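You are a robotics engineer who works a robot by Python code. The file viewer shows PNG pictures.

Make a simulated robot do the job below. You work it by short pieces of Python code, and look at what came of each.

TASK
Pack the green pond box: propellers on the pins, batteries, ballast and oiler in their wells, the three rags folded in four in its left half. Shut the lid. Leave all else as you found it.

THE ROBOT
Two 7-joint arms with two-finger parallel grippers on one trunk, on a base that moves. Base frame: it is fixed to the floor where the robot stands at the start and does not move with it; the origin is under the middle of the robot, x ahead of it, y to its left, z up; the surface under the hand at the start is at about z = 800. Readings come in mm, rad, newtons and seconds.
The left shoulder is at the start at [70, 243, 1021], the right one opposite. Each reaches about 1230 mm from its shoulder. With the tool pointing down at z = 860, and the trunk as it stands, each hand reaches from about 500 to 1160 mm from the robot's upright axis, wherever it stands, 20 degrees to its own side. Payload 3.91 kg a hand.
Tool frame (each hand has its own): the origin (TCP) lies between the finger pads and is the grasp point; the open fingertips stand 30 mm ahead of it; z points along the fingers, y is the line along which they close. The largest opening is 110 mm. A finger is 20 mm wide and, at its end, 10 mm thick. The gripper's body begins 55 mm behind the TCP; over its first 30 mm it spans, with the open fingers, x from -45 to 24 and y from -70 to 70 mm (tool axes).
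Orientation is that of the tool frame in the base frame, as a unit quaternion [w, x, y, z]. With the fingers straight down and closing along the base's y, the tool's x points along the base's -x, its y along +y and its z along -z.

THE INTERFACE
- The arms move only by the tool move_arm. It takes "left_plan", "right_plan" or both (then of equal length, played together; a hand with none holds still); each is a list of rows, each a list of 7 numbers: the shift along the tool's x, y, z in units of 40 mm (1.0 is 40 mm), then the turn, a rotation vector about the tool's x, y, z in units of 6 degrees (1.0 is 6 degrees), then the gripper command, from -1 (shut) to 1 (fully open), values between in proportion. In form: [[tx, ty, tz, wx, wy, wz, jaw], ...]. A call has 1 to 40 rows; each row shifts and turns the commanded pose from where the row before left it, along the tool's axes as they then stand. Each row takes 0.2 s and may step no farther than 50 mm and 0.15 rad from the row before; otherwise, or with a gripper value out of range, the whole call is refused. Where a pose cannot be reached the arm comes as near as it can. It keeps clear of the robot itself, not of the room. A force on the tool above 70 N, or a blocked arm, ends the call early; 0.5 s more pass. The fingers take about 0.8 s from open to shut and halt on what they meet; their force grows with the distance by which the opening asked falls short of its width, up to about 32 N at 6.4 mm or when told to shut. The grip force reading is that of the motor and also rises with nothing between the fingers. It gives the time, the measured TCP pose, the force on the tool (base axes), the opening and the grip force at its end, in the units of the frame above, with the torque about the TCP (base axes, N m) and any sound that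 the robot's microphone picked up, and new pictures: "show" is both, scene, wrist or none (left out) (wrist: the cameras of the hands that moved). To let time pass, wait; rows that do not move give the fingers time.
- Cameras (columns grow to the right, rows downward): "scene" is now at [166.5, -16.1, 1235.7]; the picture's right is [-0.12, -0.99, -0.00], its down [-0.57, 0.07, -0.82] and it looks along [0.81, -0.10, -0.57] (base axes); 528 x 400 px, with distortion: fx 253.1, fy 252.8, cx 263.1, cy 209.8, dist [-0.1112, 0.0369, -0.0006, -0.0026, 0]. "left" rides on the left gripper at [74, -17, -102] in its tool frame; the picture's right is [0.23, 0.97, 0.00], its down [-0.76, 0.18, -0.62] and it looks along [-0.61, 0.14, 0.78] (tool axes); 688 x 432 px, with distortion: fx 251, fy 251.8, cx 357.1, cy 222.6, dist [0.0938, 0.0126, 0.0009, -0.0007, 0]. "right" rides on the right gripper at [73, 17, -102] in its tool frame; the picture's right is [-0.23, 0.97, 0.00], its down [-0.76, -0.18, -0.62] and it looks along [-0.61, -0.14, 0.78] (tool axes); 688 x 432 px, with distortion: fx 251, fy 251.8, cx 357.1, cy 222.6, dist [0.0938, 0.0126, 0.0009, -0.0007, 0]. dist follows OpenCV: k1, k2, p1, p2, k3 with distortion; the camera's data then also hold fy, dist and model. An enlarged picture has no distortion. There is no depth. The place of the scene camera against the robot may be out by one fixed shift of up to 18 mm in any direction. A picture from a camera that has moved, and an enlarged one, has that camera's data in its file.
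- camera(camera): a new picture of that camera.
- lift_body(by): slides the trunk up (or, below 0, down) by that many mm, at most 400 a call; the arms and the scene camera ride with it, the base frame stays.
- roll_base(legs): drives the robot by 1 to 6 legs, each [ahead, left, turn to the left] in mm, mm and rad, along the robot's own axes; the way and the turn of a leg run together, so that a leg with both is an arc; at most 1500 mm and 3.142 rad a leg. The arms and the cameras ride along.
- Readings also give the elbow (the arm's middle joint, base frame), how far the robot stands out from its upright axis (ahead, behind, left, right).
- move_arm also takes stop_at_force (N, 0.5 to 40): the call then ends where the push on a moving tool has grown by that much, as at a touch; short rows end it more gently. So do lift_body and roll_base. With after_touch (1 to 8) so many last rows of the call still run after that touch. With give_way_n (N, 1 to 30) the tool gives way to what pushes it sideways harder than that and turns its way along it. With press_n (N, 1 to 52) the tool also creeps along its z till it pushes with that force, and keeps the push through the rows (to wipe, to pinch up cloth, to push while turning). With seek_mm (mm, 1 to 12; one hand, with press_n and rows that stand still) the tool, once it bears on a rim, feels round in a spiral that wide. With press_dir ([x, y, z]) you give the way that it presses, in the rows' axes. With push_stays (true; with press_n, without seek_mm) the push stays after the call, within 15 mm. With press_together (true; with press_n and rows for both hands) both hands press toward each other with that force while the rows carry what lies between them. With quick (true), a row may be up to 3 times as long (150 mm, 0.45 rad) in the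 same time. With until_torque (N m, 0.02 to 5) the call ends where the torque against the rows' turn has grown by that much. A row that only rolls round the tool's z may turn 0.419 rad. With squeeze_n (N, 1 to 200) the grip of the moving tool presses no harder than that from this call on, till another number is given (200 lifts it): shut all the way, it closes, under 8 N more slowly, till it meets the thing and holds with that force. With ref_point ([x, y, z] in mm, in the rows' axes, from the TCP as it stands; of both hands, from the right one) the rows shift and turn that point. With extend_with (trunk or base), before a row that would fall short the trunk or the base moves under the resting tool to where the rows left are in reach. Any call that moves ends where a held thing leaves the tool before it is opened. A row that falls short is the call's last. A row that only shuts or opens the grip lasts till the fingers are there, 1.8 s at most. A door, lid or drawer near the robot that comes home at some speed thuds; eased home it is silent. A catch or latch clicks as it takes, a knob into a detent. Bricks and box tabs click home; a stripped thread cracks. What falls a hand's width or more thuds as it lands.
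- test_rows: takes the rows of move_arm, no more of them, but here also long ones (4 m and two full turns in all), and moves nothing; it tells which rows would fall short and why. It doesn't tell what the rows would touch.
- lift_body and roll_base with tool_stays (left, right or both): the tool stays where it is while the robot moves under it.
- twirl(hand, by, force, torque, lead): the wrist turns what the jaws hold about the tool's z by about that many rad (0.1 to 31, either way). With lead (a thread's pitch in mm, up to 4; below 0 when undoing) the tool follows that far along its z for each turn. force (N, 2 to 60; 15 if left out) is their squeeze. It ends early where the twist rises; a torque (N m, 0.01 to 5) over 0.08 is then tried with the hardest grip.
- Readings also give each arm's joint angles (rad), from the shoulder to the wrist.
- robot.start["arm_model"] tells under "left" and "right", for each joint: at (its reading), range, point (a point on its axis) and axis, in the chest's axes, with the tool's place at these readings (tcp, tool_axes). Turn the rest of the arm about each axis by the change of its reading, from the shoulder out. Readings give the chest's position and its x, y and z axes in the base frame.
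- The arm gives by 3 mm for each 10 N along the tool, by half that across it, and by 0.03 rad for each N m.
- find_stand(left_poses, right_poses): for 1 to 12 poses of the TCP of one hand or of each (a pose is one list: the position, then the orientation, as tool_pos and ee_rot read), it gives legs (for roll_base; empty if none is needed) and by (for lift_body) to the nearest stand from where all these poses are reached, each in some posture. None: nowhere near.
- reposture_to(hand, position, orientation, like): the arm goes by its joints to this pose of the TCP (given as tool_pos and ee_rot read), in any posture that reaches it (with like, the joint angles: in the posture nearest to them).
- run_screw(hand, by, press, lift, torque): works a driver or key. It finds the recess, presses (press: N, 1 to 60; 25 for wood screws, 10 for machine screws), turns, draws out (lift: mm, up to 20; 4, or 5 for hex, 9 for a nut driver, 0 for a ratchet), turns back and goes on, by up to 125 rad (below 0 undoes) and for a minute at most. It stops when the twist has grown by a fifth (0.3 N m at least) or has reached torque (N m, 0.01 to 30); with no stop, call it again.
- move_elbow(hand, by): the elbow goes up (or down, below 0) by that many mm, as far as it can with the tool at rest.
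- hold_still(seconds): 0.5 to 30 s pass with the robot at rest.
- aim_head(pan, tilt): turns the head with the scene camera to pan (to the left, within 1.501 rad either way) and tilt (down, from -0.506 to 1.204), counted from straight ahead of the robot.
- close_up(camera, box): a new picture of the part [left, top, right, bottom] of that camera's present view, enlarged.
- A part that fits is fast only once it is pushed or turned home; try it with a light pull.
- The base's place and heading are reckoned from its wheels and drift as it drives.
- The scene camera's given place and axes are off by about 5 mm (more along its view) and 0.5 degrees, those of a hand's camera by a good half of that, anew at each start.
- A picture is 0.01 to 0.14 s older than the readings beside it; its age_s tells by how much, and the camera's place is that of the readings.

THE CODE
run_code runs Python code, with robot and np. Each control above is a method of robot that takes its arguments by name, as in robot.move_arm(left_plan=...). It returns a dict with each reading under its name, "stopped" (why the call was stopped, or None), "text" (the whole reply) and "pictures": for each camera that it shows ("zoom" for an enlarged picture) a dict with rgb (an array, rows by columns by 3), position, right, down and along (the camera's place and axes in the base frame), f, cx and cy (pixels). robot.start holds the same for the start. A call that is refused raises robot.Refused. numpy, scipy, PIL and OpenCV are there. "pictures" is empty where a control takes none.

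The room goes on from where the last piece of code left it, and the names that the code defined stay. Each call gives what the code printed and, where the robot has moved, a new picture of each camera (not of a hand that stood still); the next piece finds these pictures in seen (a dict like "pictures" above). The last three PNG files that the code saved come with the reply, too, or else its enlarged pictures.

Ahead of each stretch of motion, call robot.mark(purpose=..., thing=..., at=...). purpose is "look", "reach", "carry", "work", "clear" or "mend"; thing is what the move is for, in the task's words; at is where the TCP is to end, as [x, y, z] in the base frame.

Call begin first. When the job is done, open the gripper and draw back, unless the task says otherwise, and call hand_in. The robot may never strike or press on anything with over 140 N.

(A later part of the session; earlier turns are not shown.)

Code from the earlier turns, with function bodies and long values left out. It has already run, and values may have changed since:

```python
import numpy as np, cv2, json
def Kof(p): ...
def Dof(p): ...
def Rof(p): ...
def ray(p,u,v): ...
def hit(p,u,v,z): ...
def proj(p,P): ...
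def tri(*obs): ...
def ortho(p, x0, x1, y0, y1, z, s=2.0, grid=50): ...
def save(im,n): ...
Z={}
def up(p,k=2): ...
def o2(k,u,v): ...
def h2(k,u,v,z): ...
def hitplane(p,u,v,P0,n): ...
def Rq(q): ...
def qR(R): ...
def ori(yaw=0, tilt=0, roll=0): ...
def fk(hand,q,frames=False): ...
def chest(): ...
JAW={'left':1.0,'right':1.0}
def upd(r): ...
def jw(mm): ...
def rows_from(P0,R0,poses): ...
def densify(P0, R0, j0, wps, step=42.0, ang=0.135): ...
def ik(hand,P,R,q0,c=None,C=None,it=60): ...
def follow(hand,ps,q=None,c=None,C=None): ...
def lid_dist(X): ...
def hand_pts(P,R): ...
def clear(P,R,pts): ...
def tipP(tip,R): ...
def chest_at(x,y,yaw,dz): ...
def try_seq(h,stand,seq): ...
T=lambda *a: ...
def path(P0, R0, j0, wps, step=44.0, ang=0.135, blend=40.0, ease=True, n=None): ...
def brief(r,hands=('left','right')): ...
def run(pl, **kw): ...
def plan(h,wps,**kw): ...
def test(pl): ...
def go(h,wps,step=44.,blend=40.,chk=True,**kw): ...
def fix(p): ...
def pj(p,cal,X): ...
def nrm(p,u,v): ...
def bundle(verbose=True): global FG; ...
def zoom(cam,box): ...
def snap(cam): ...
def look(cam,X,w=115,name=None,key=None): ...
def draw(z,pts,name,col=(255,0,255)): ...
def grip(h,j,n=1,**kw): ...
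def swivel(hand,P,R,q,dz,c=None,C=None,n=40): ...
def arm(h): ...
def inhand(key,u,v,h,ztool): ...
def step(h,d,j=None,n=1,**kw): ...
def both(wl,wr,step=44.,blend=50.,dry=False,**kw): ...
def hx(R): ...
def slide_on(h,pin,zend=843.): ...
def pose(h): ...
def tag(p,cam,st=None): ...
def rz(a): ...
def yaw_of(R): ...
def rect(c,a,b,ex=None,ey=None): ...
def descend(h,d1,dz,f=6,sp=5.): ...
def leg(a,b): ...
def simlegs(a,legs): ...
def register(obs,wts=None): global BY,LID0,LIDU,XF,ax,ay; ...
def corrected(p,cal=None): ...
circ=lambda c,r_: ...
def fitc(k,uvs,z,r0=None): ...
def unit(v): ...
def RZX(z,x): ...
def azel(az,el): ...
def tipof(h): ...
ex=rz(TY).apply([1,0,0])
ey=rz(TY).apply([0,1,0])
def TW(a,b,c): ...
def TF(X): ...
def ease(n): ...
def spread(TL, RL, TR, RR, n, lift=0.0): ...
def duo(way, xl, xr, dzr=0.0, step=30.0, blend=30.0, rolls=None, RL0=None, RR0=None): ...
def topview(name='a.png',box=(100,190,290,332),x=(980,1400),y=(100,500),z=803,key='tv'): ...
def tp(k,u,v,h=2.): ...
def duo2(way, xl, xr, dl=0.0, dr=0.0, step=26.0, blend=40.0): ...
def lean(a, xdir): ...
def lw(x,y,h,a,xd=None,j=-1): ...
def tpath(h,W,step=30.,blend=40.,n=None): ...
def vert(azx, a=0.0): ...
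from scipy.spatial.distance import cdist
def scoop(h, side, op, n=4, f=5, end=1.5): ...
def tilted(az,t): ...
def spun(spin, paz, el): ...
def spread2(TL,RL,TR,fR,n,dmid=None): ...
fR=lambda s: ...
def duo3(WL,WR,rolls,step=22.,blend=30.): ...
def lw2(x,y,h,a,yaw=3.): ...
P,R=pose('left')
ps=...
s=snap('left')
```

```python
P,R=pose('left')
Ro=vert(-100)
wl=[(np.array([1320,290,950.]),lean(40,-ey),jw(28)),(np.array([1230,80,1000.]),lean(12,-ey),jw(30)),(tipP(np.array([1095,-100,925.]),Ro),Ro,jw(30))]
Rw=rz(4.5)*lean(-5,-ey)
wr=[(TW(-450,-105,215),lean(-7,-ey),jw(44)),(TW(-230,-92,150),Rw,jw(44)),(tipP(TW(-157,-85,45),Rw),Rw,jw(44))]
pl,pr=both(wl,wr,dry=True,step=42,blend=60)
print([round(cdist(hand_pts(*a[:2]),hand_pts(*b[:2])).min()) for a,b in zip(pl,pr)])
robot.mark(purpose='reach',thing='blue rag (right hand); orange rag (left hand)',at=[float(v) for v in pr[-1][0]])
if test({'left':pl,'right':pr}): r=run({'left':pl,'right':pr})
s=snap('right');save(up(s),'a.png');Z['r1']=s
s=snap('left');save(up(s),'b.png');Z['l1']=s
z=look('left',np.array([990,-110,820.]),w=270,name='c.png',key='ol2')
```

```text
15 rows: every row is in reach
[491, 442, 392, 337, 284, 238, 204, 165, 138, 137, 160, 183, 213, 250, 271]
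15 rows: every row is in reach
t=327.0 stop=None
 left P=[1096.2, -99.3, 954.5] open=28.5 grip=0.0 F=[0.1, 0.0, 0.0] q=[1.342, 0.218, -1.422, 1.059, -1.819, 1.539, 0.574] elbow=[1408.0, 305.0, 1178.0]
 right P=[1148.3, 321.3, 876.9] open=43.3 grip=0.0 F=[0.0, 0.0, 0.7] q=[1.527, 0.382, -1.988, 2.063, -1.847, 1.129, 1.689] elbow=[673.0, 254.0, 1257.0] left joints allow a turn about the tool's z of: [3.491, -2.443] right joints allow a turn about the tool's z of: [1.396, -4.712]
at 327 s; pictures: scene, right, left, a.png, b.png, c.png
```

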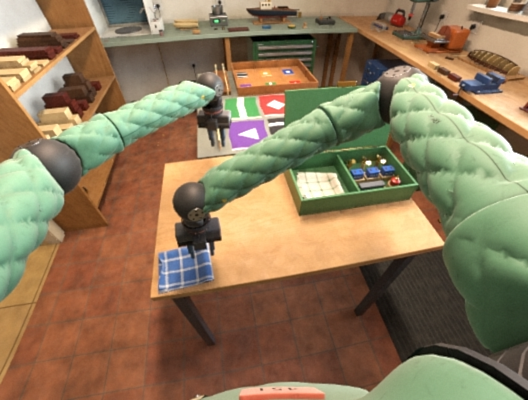

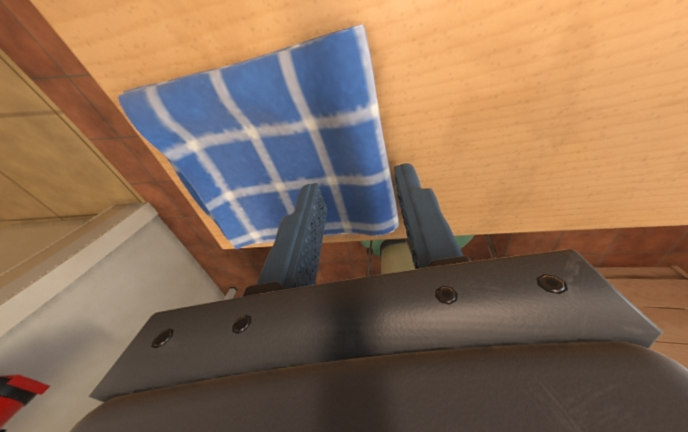

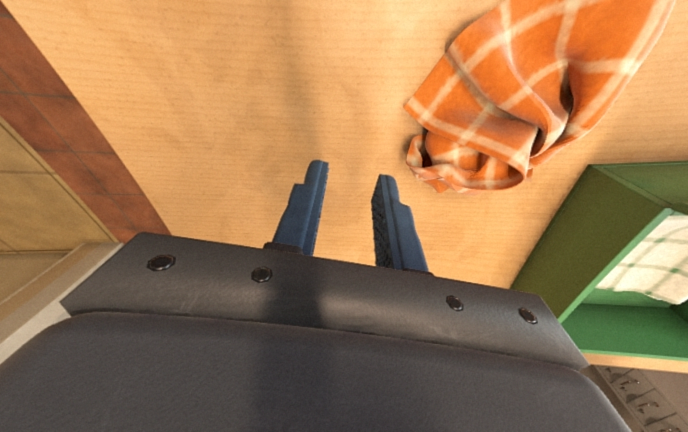

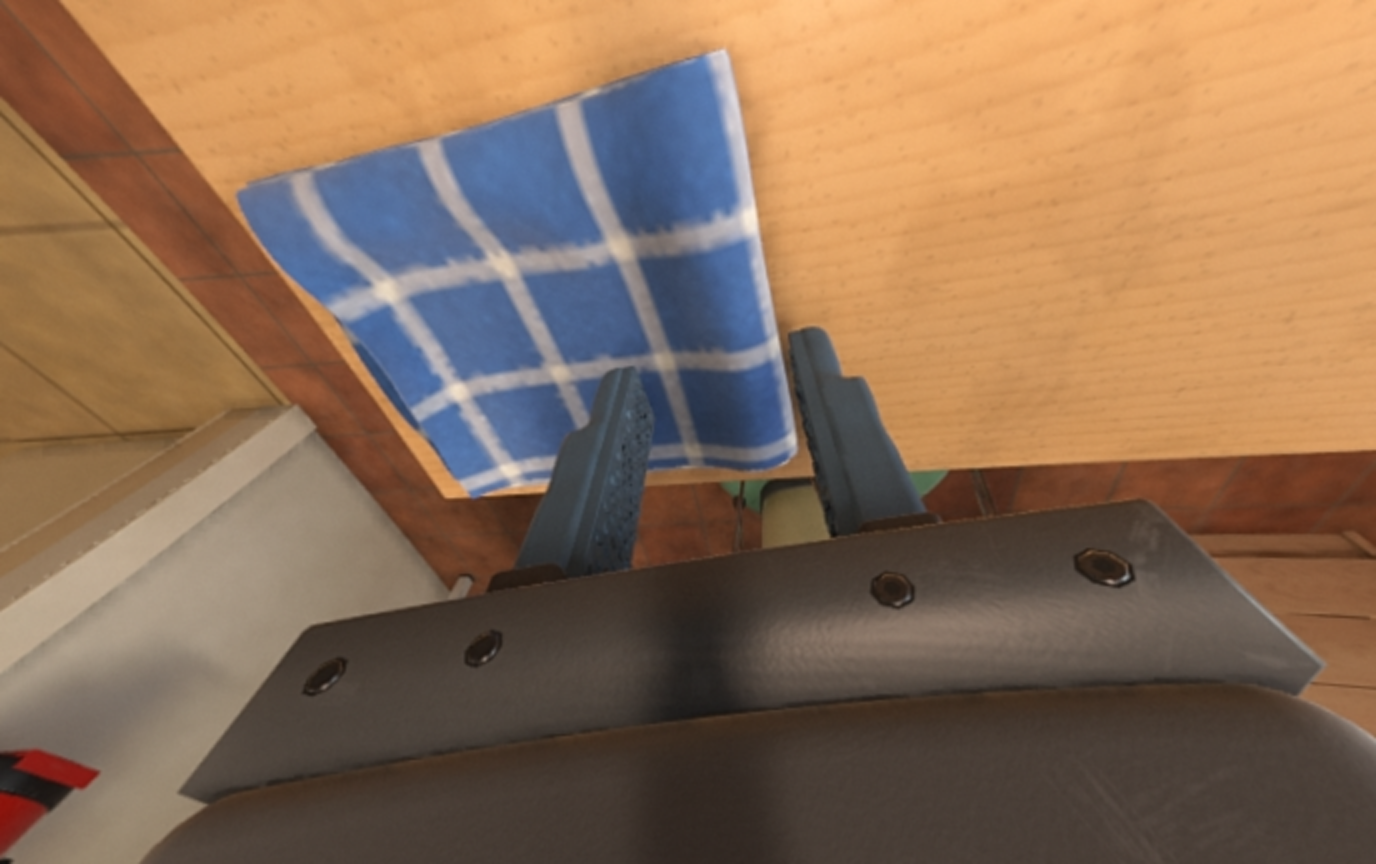

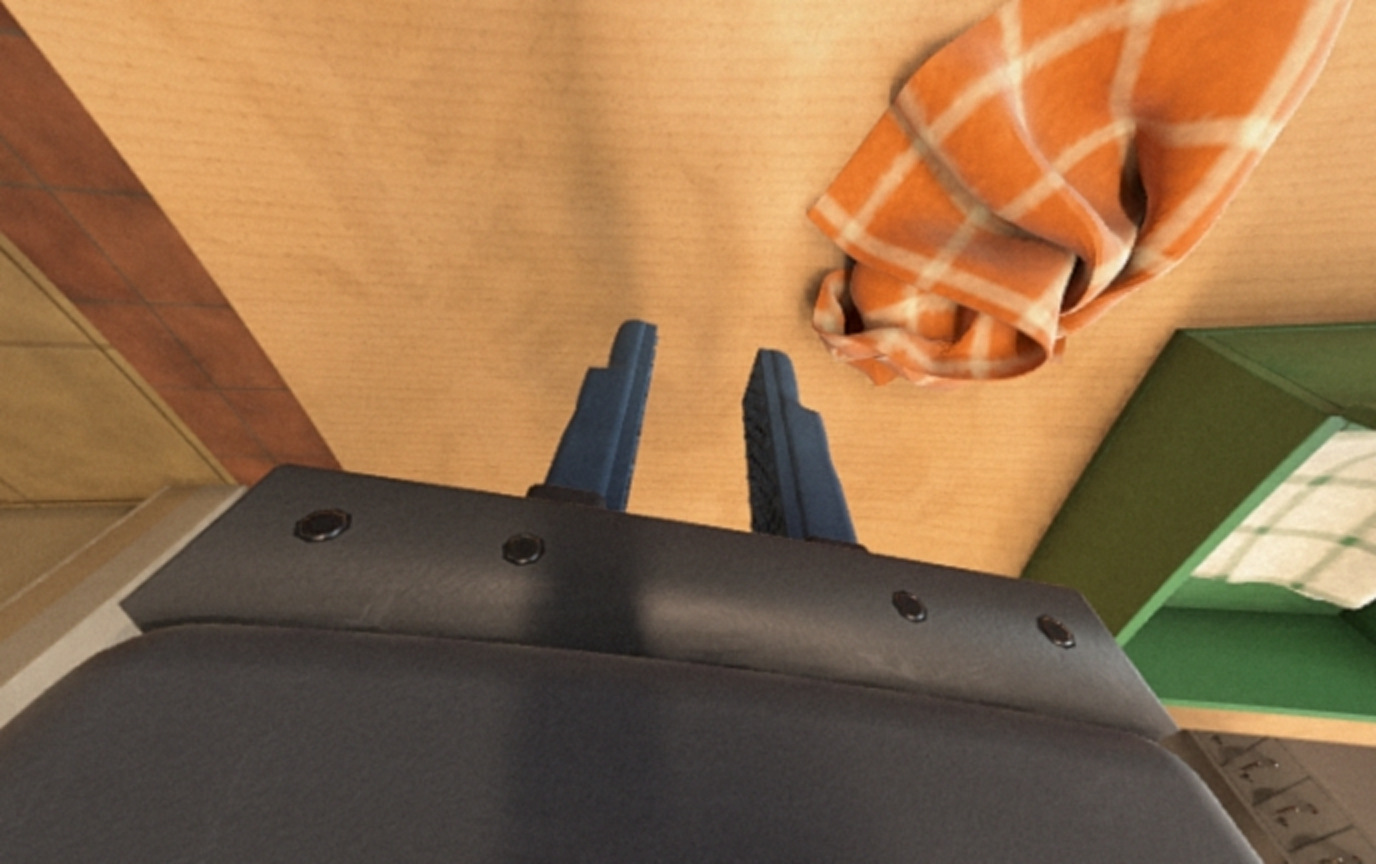

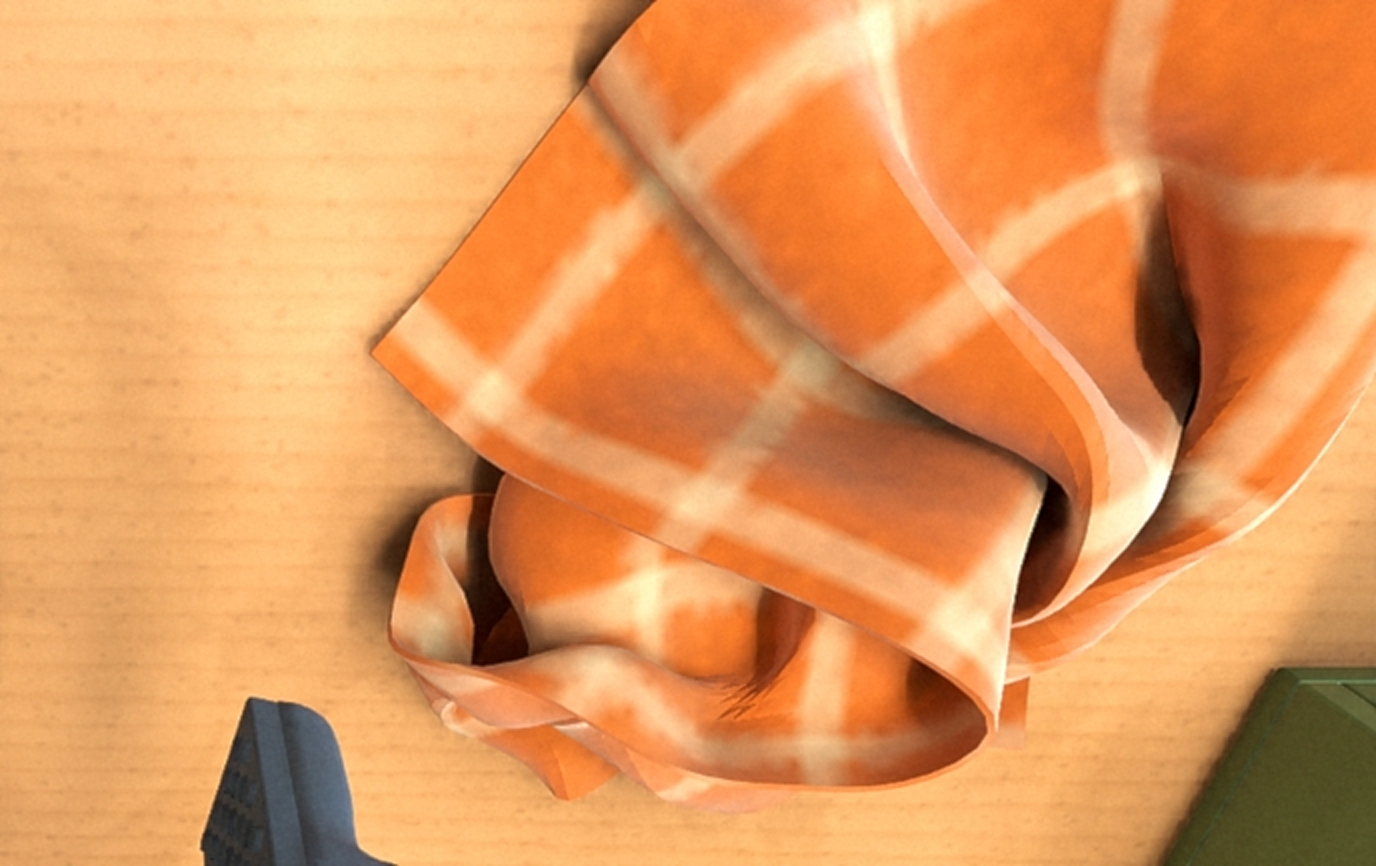

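```python
f0=tp('r1',766,290,7);print(np.round(f0,1),np.round(tp('r1',724,52,8),1),np.round(tp('r1',796,445,6),1))
tip=TW(f0[0]-4+20,-86,7)
robot.mark(purpose='reach',thing='blue rag',at=[float(v) for v in tipP(tip,Rw)])
r=go('right',[(tipP(tip,Rw),Rw,jw(40))],step=20)
j=JAW['right']
r=upd(robot.move_arm(right_plan=[[0,0,0,0,0,0,j]]*4,press_n=6));brief(r,['right']);print(TF(tipof('right')))
z=zoom('right',[260,100,440,260]);save(up(z),'a.png')
```

```text
[-171.6  -94.5    7. ] [-166.3 -156.2    8. ] [-178.   -25.2    6. ]
3 rows: every row is in reach
t=328.0 stop=None
 right P=[1149.9, 320.1, 838.1] open=40.2 grip=0.0 F=[0.0, -0.1, 0.7] q=[1.491, 0.365, -2.023, 2.021, -1.888, 1.094, 1.679] elbow=[681.0, 254.0, 1235.0] right joints allow a turn about the tool's z of: [1.396, -4.712]
t=329.0 stop=None
 right P=[1150.6, 320.2, 832.7] open=40.2 grip=0.6 F=[-1.2, -0.8, 4.8] q=[1.484, 0.361, -2.025, 2.016, -1.895, 1.094, 1.679] elbow=[682.0, 254.0, 1231.0] right joints allow a turn about the tool's z of: [1.396, -4.712]
[-154.7  -87.     1.8]
at 329 s; pictures: scene, right, a.png
```

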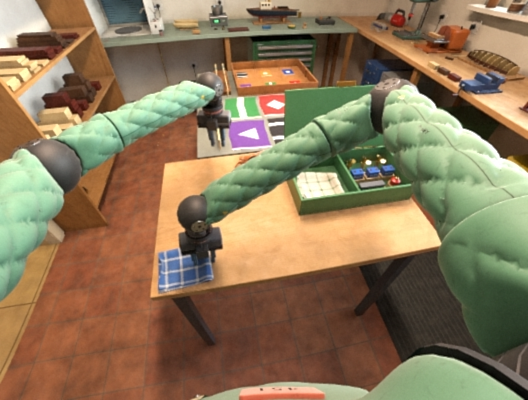

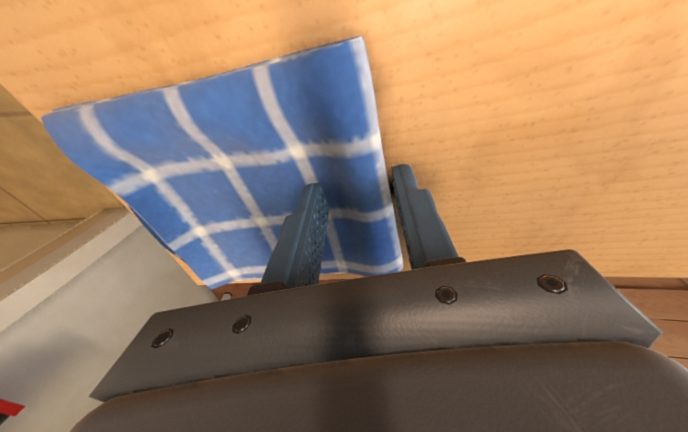

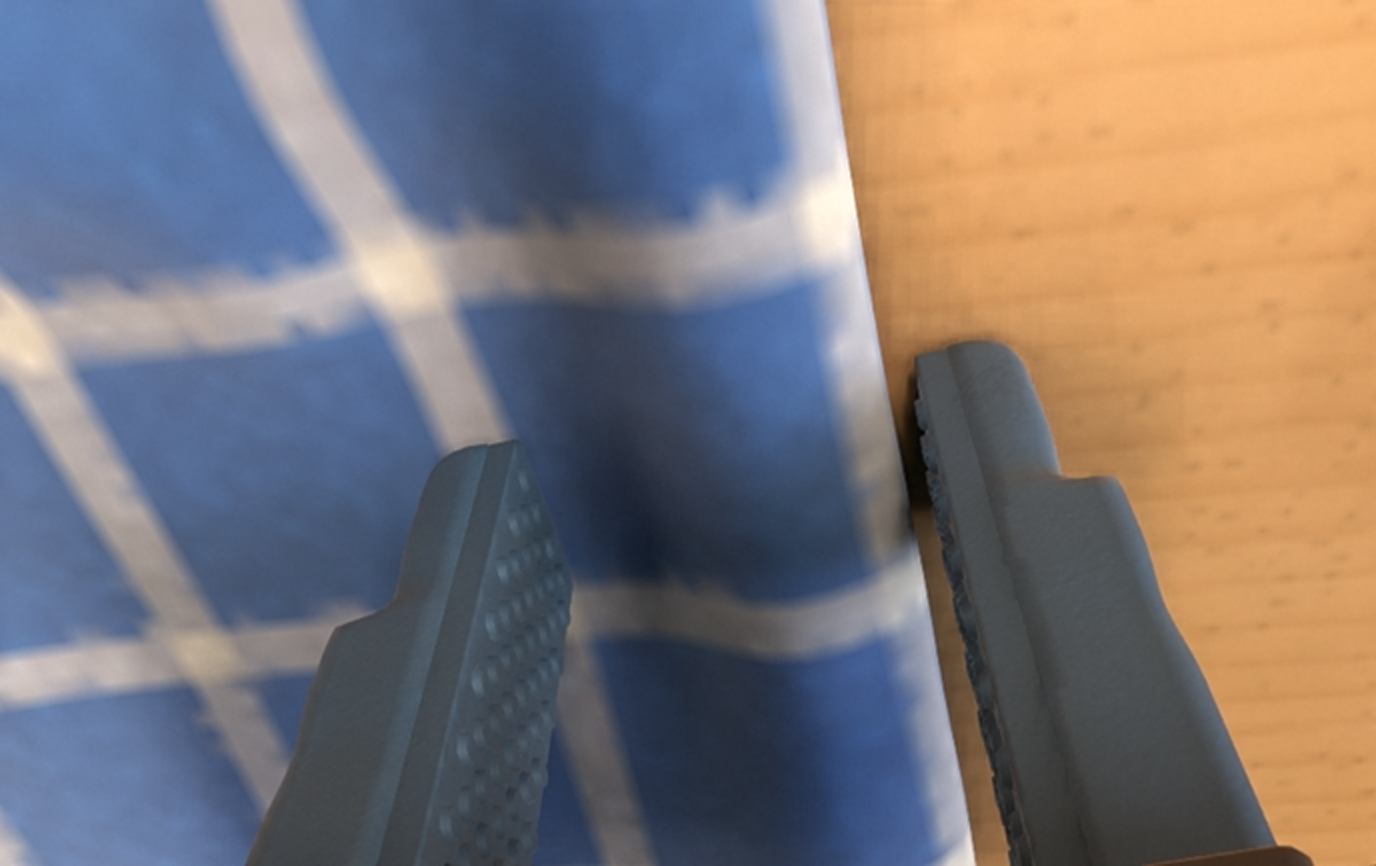

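```python
robot.mark(purpose='work',thing='blue rag',at=[float(v) for v in pose('right')[0]+ex*19])
r=scoop('right',-1,40,n=5,f=6,end=1)
z=zoom('right',[260,100,440,260]);save(up(z),'a.png')
z=look('scene',TW(-100,-80,10),w=110,name='b.png',key='f1')
print(TF(tipof('right')))
```

```text
t=330.6 stop=None
 right P=[1169.7, 322.9, 837.2] open=4.7 grip=9.8 F=[-1.1, -0.1, 9.6] q=[1.477, 0.333, -2.007, 2.0, -1.887, 1.101, 1.686] elbow=[698.0, 251.0, 1228.0] right joints allow a turn about the tool's z of: [1.396, -4.712]
[-135.3  -85.6    6.3]
at 331 s; pictures: scene, right, a.png, b.png
```

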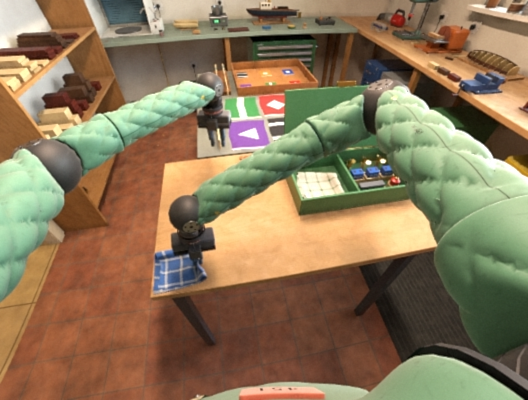

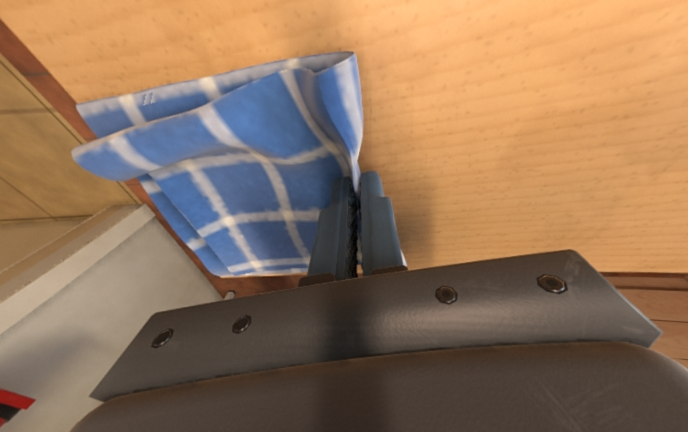

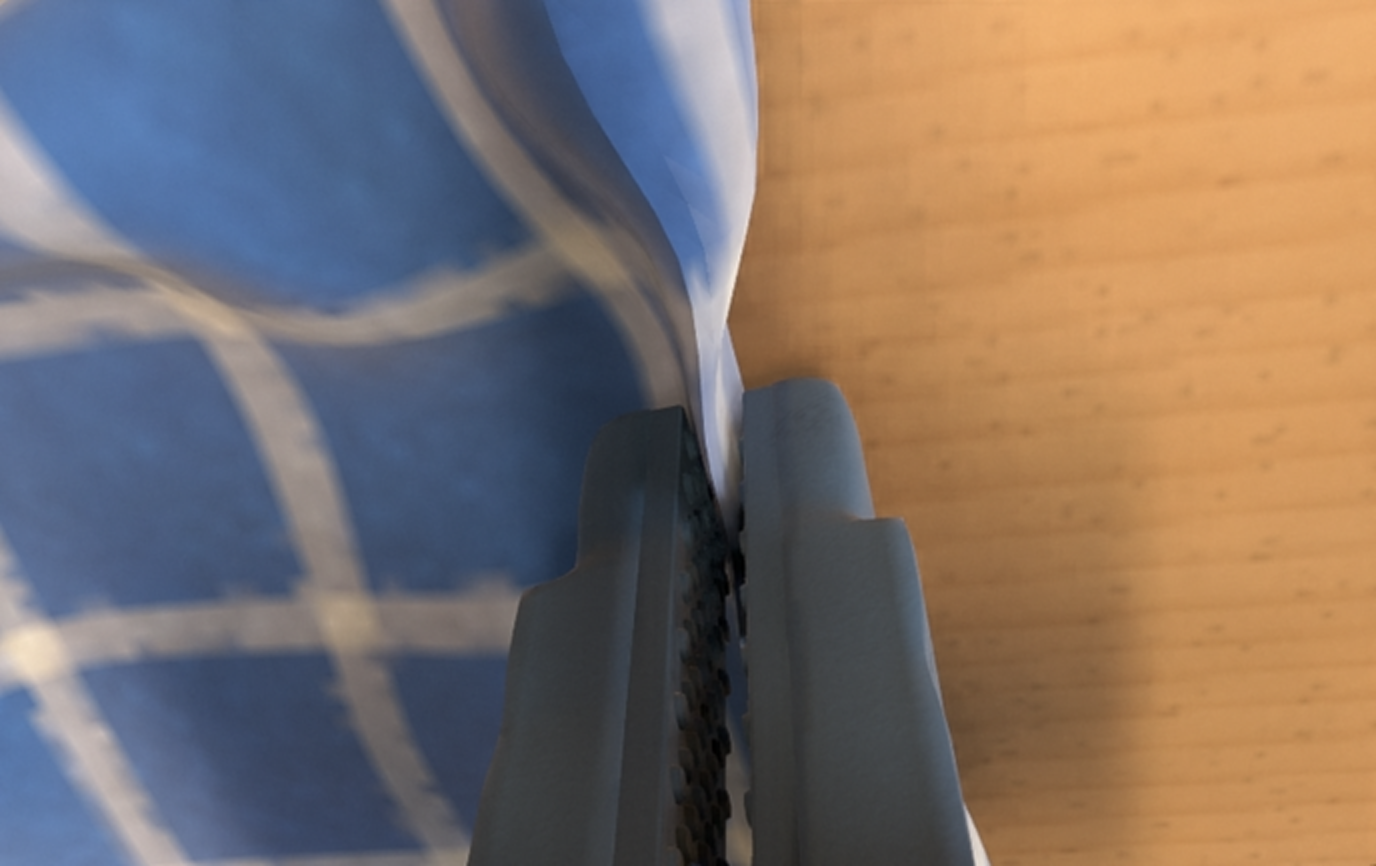

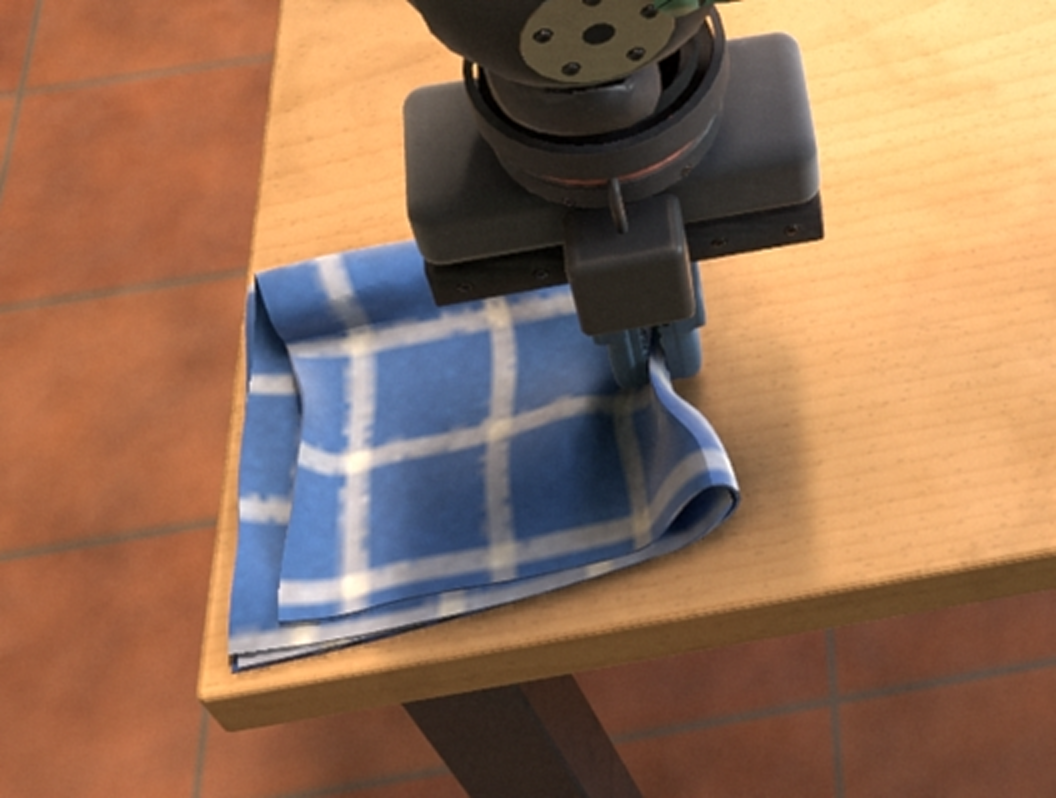

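```python
z=look('scene',TW(-140,-45,12),w=44,name='a.png',key='f2')
z=zoom('right',[240,30,400,200]);save(up(z),'b.png')
r=upd(robot.hold_still(seconds=0.5));brief(r,['right'])
for n,uv,h in[('c1',(279,620),6),('c2',(229,655),4),('c4',(231,670),1)]: print(n,np.round(tp('f1',*uv,h),1))
```

```text
t=331.1 stop=None
 right P=[1169.7, 322.9, 837.2] open=4.7 grip=9.2 F=[-1.1, -0.5, 9.8] q=[1.477, 0.333, -2.007, 2.0, -1.888, 1.101, 1.686] elbow=[698.0, 251.0, 1228.0]
c1 [-22.3 -17.6   6. ]
c2 [ -7.9 -10.2   4. ]
c4 [-7.8 -6.8  1. ]
at 331 s; pictures: scene, a.png, b.png
```

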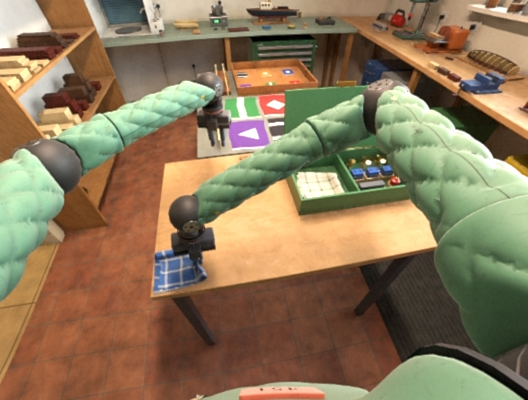

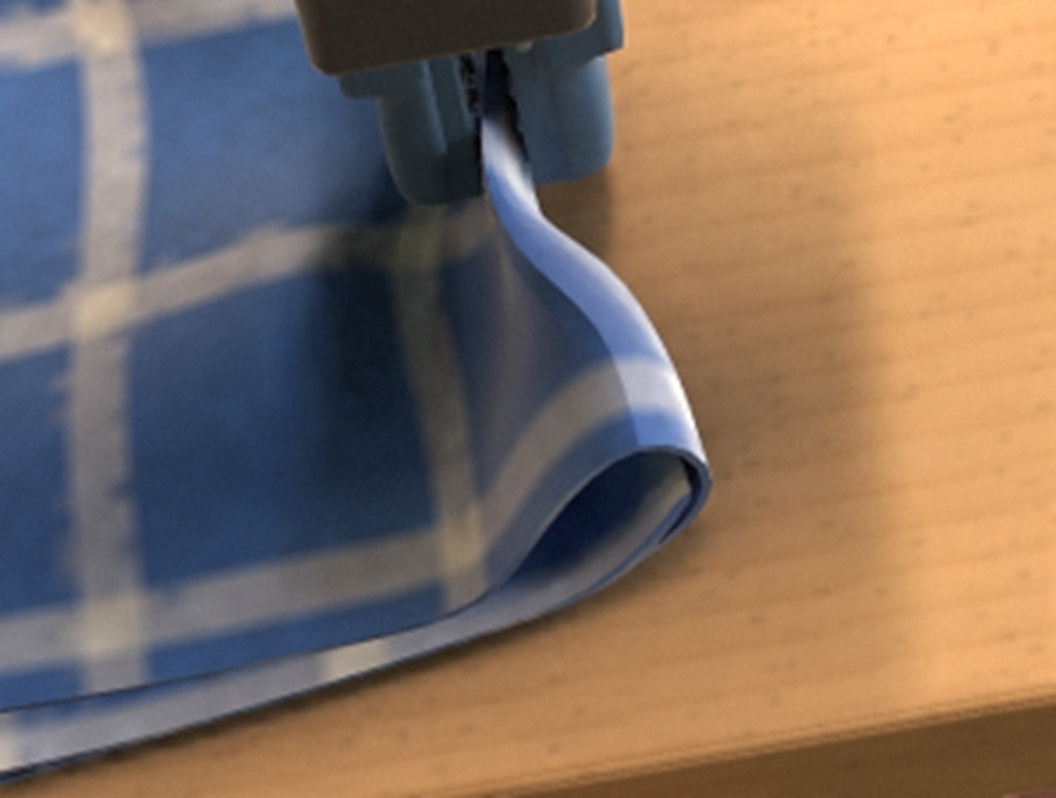

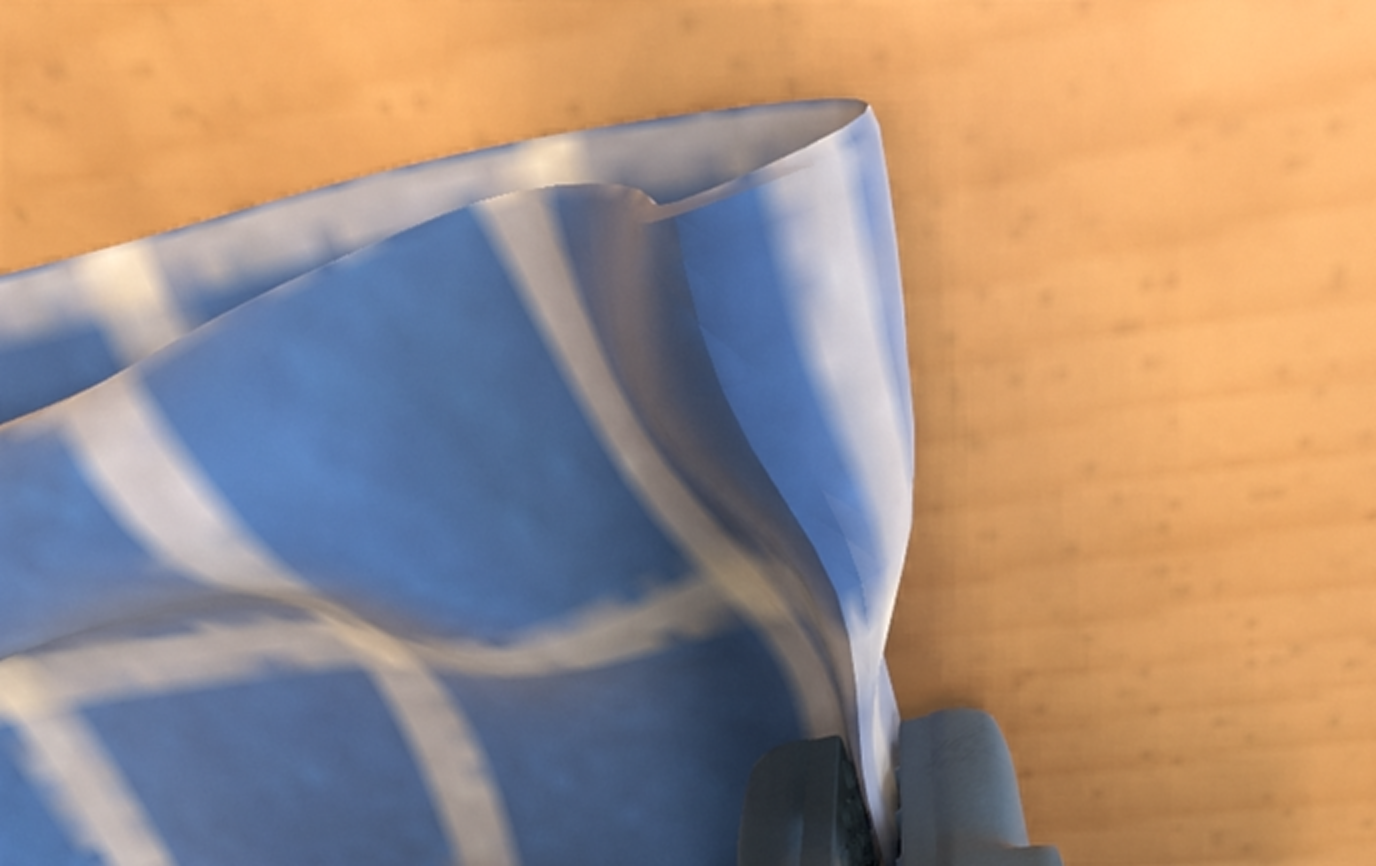

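```python
W=[(TW(-140,-88,70),Rw,-1),(TW(-190,-115,190),lean(-7,-ey),-1),(np.array([985,150,1030.]),lean(-8,-ey),-1),(np.array([890,72,1005.]),lean(-12,-ey),-1),(np.array([872,66,975.]),lean(-18,-ey),-1),(np.array([815,62,942.]),lean(-34,-ey),-1),(np.array([768,60,902.]),lean(-38,-ey),-1)]
ps=tpath('right',W,step=30,blend=40)
print(min(cdist(hand_pts(*p[:2]),hand_pts(*pose('left'))).min() for p in ps))
robot.mark(purpose='carry',thing='blue rag',at=[float(v) for v in ps[-1][0]])
if test({'right':ps}): r=run({'right':ps})
s=snap('right');save(up(s),'a.png');Z['r1']=s
z=look('scene',np.array([800,58,870.]),w=100,name='b.png',key='f1')
z=zoom('left',[480,100,688,330]);save(up(z),'c.png')
```

```text
128.6407481173133
24 rows: every row is in reach
t=336.4 stop=None
 right P=[748.4, 59.7, 923.5] open=3.5 grip=5.2 F=[-0.1, 0.3, 1.7] q=[1.361, 1.077, -1.681, 1.644, -1.047, 0.97, 0.318] elbow=[366.0, 461.0, 1229.0] right joints allow a turn about the tool's z of: [3.142, -3.316]
at 338 s; pictures: scene, right, a.png, b.png, c.png
```

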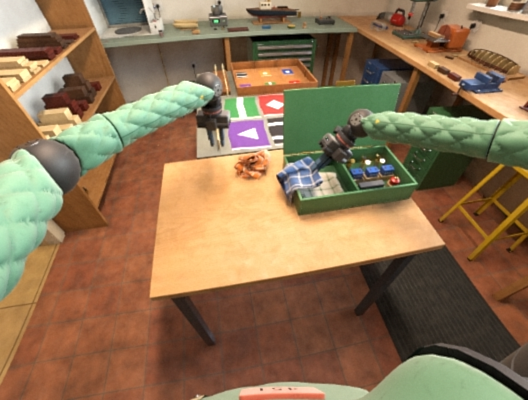

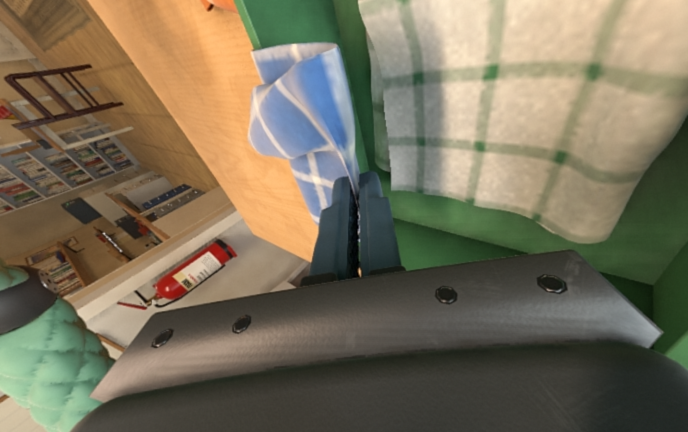

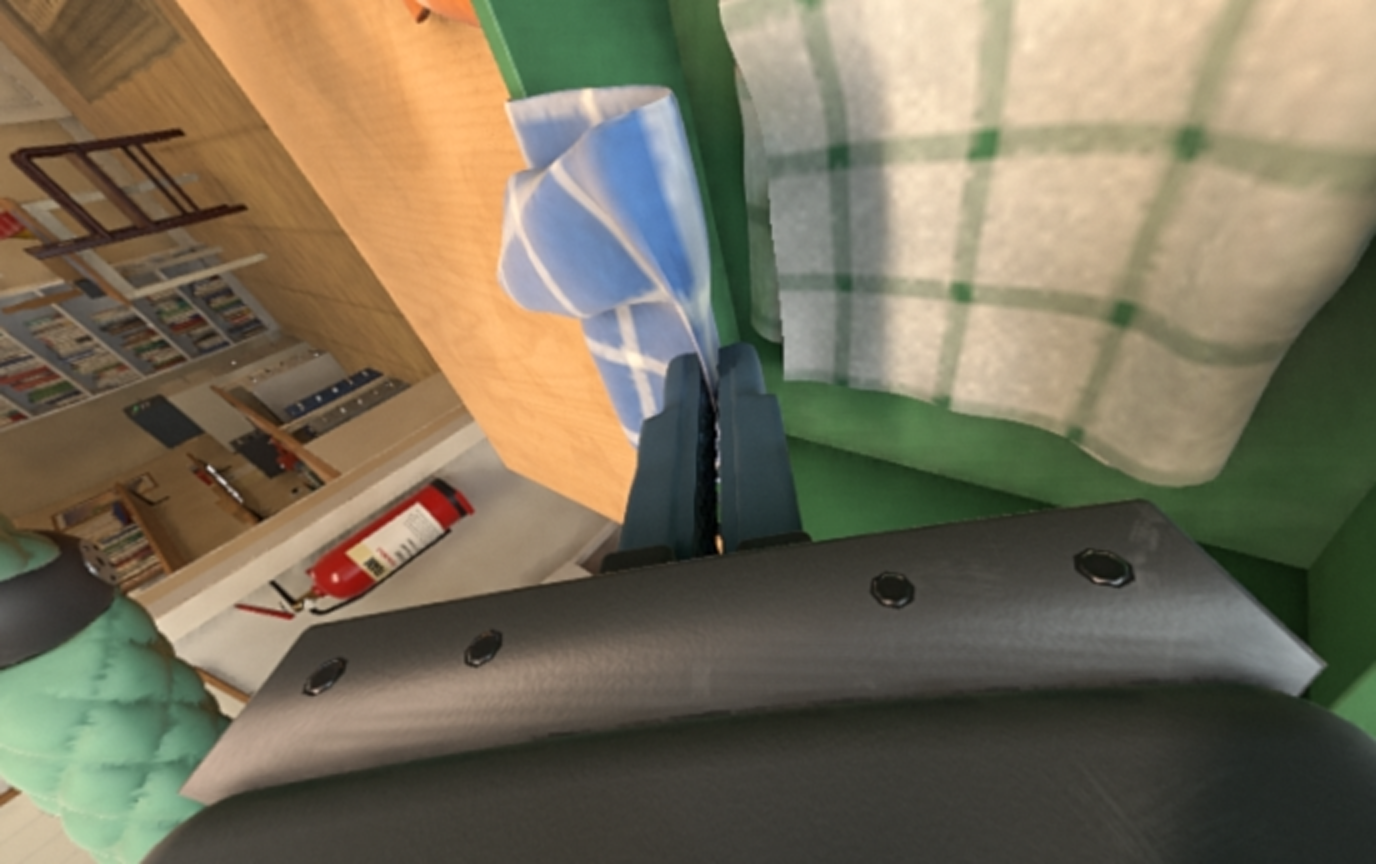

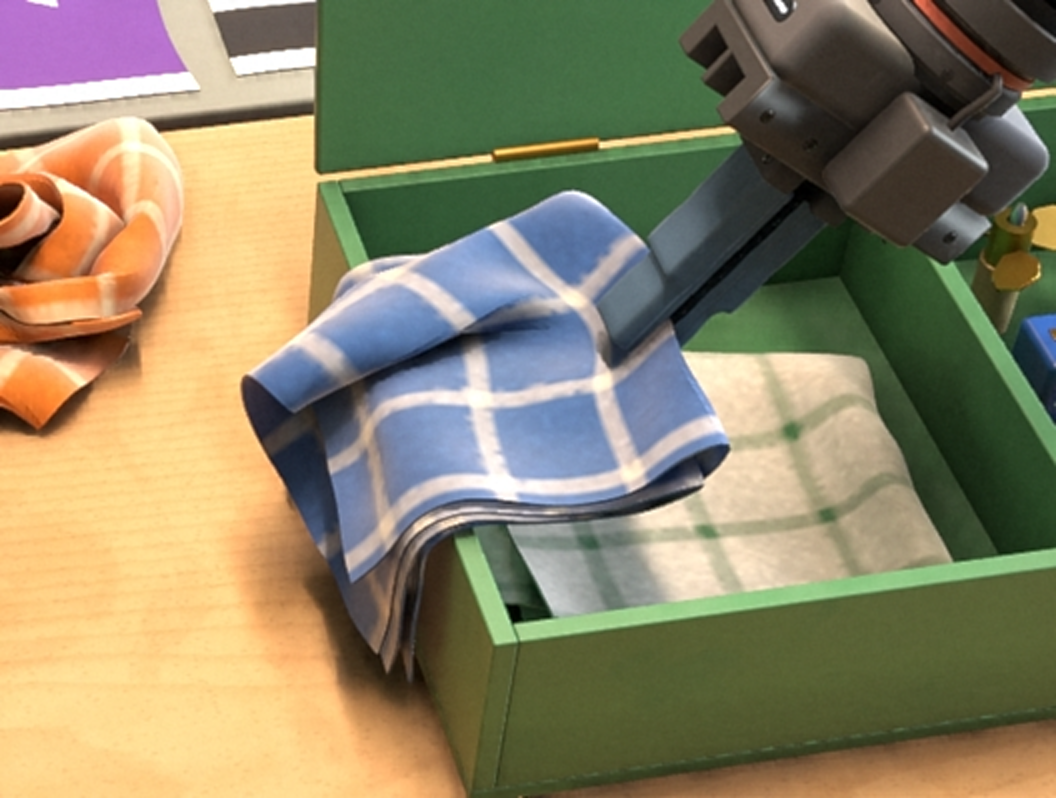

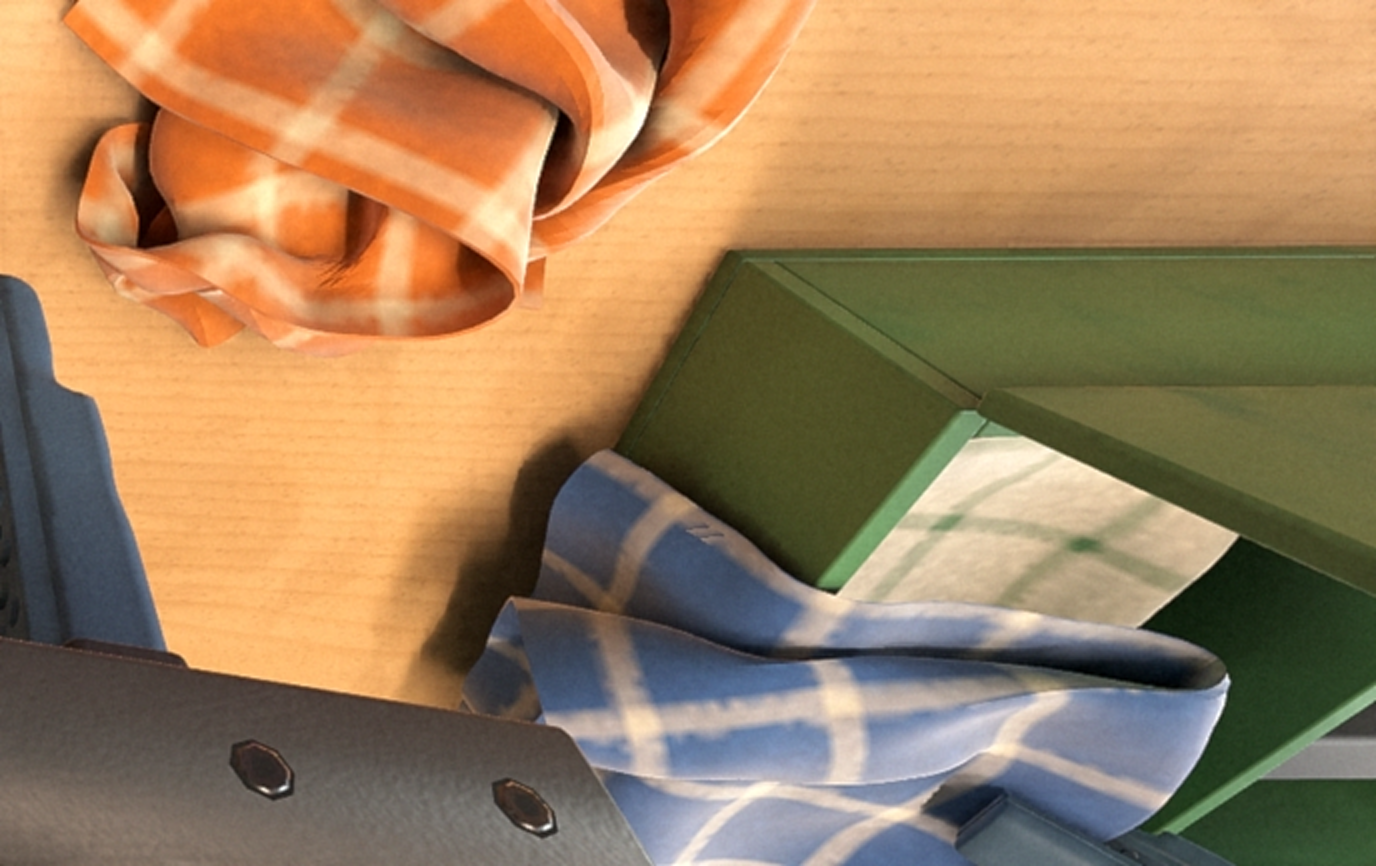

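```python
W=[(np.array([728,58,866.]),lean(-30,-ey),-1),(np.array([700,57,846.]),lean(-16,-ey),-1),(np.array([686,56,834.]),lean(-2,-ey),-1)]
ps=tpath('right',W,step=16,blend=20)
robot.mark(purpose='carry',thing='blue rag',at=[float(v) for v in ps[-1][0]])
if test({'right':ps}): r=run({'right':ps})
s=snap('right');save(up(s),'a.png');Z['r1']=s
z=look('scene',np.array([750,58,850.]),w=100,name='b.png',key='f1')
```

```text
9 rows: every row is in reach
t=340.0 stop=None
 right P=[684.5, 55.6, 864.0] open=3.5 grip=4.8 F=[0.0, -0.3, 0.6] q=[1.51, 1.002, -1.922, 1.662, -1.632, 1.145, 0.689] elbow=[391.0, 426.0, 1260.0] right joints allow a turn about the tool's z of: [2.269, -3.665]
at 340 s; pictures: scene, right, a.png, b.png
```

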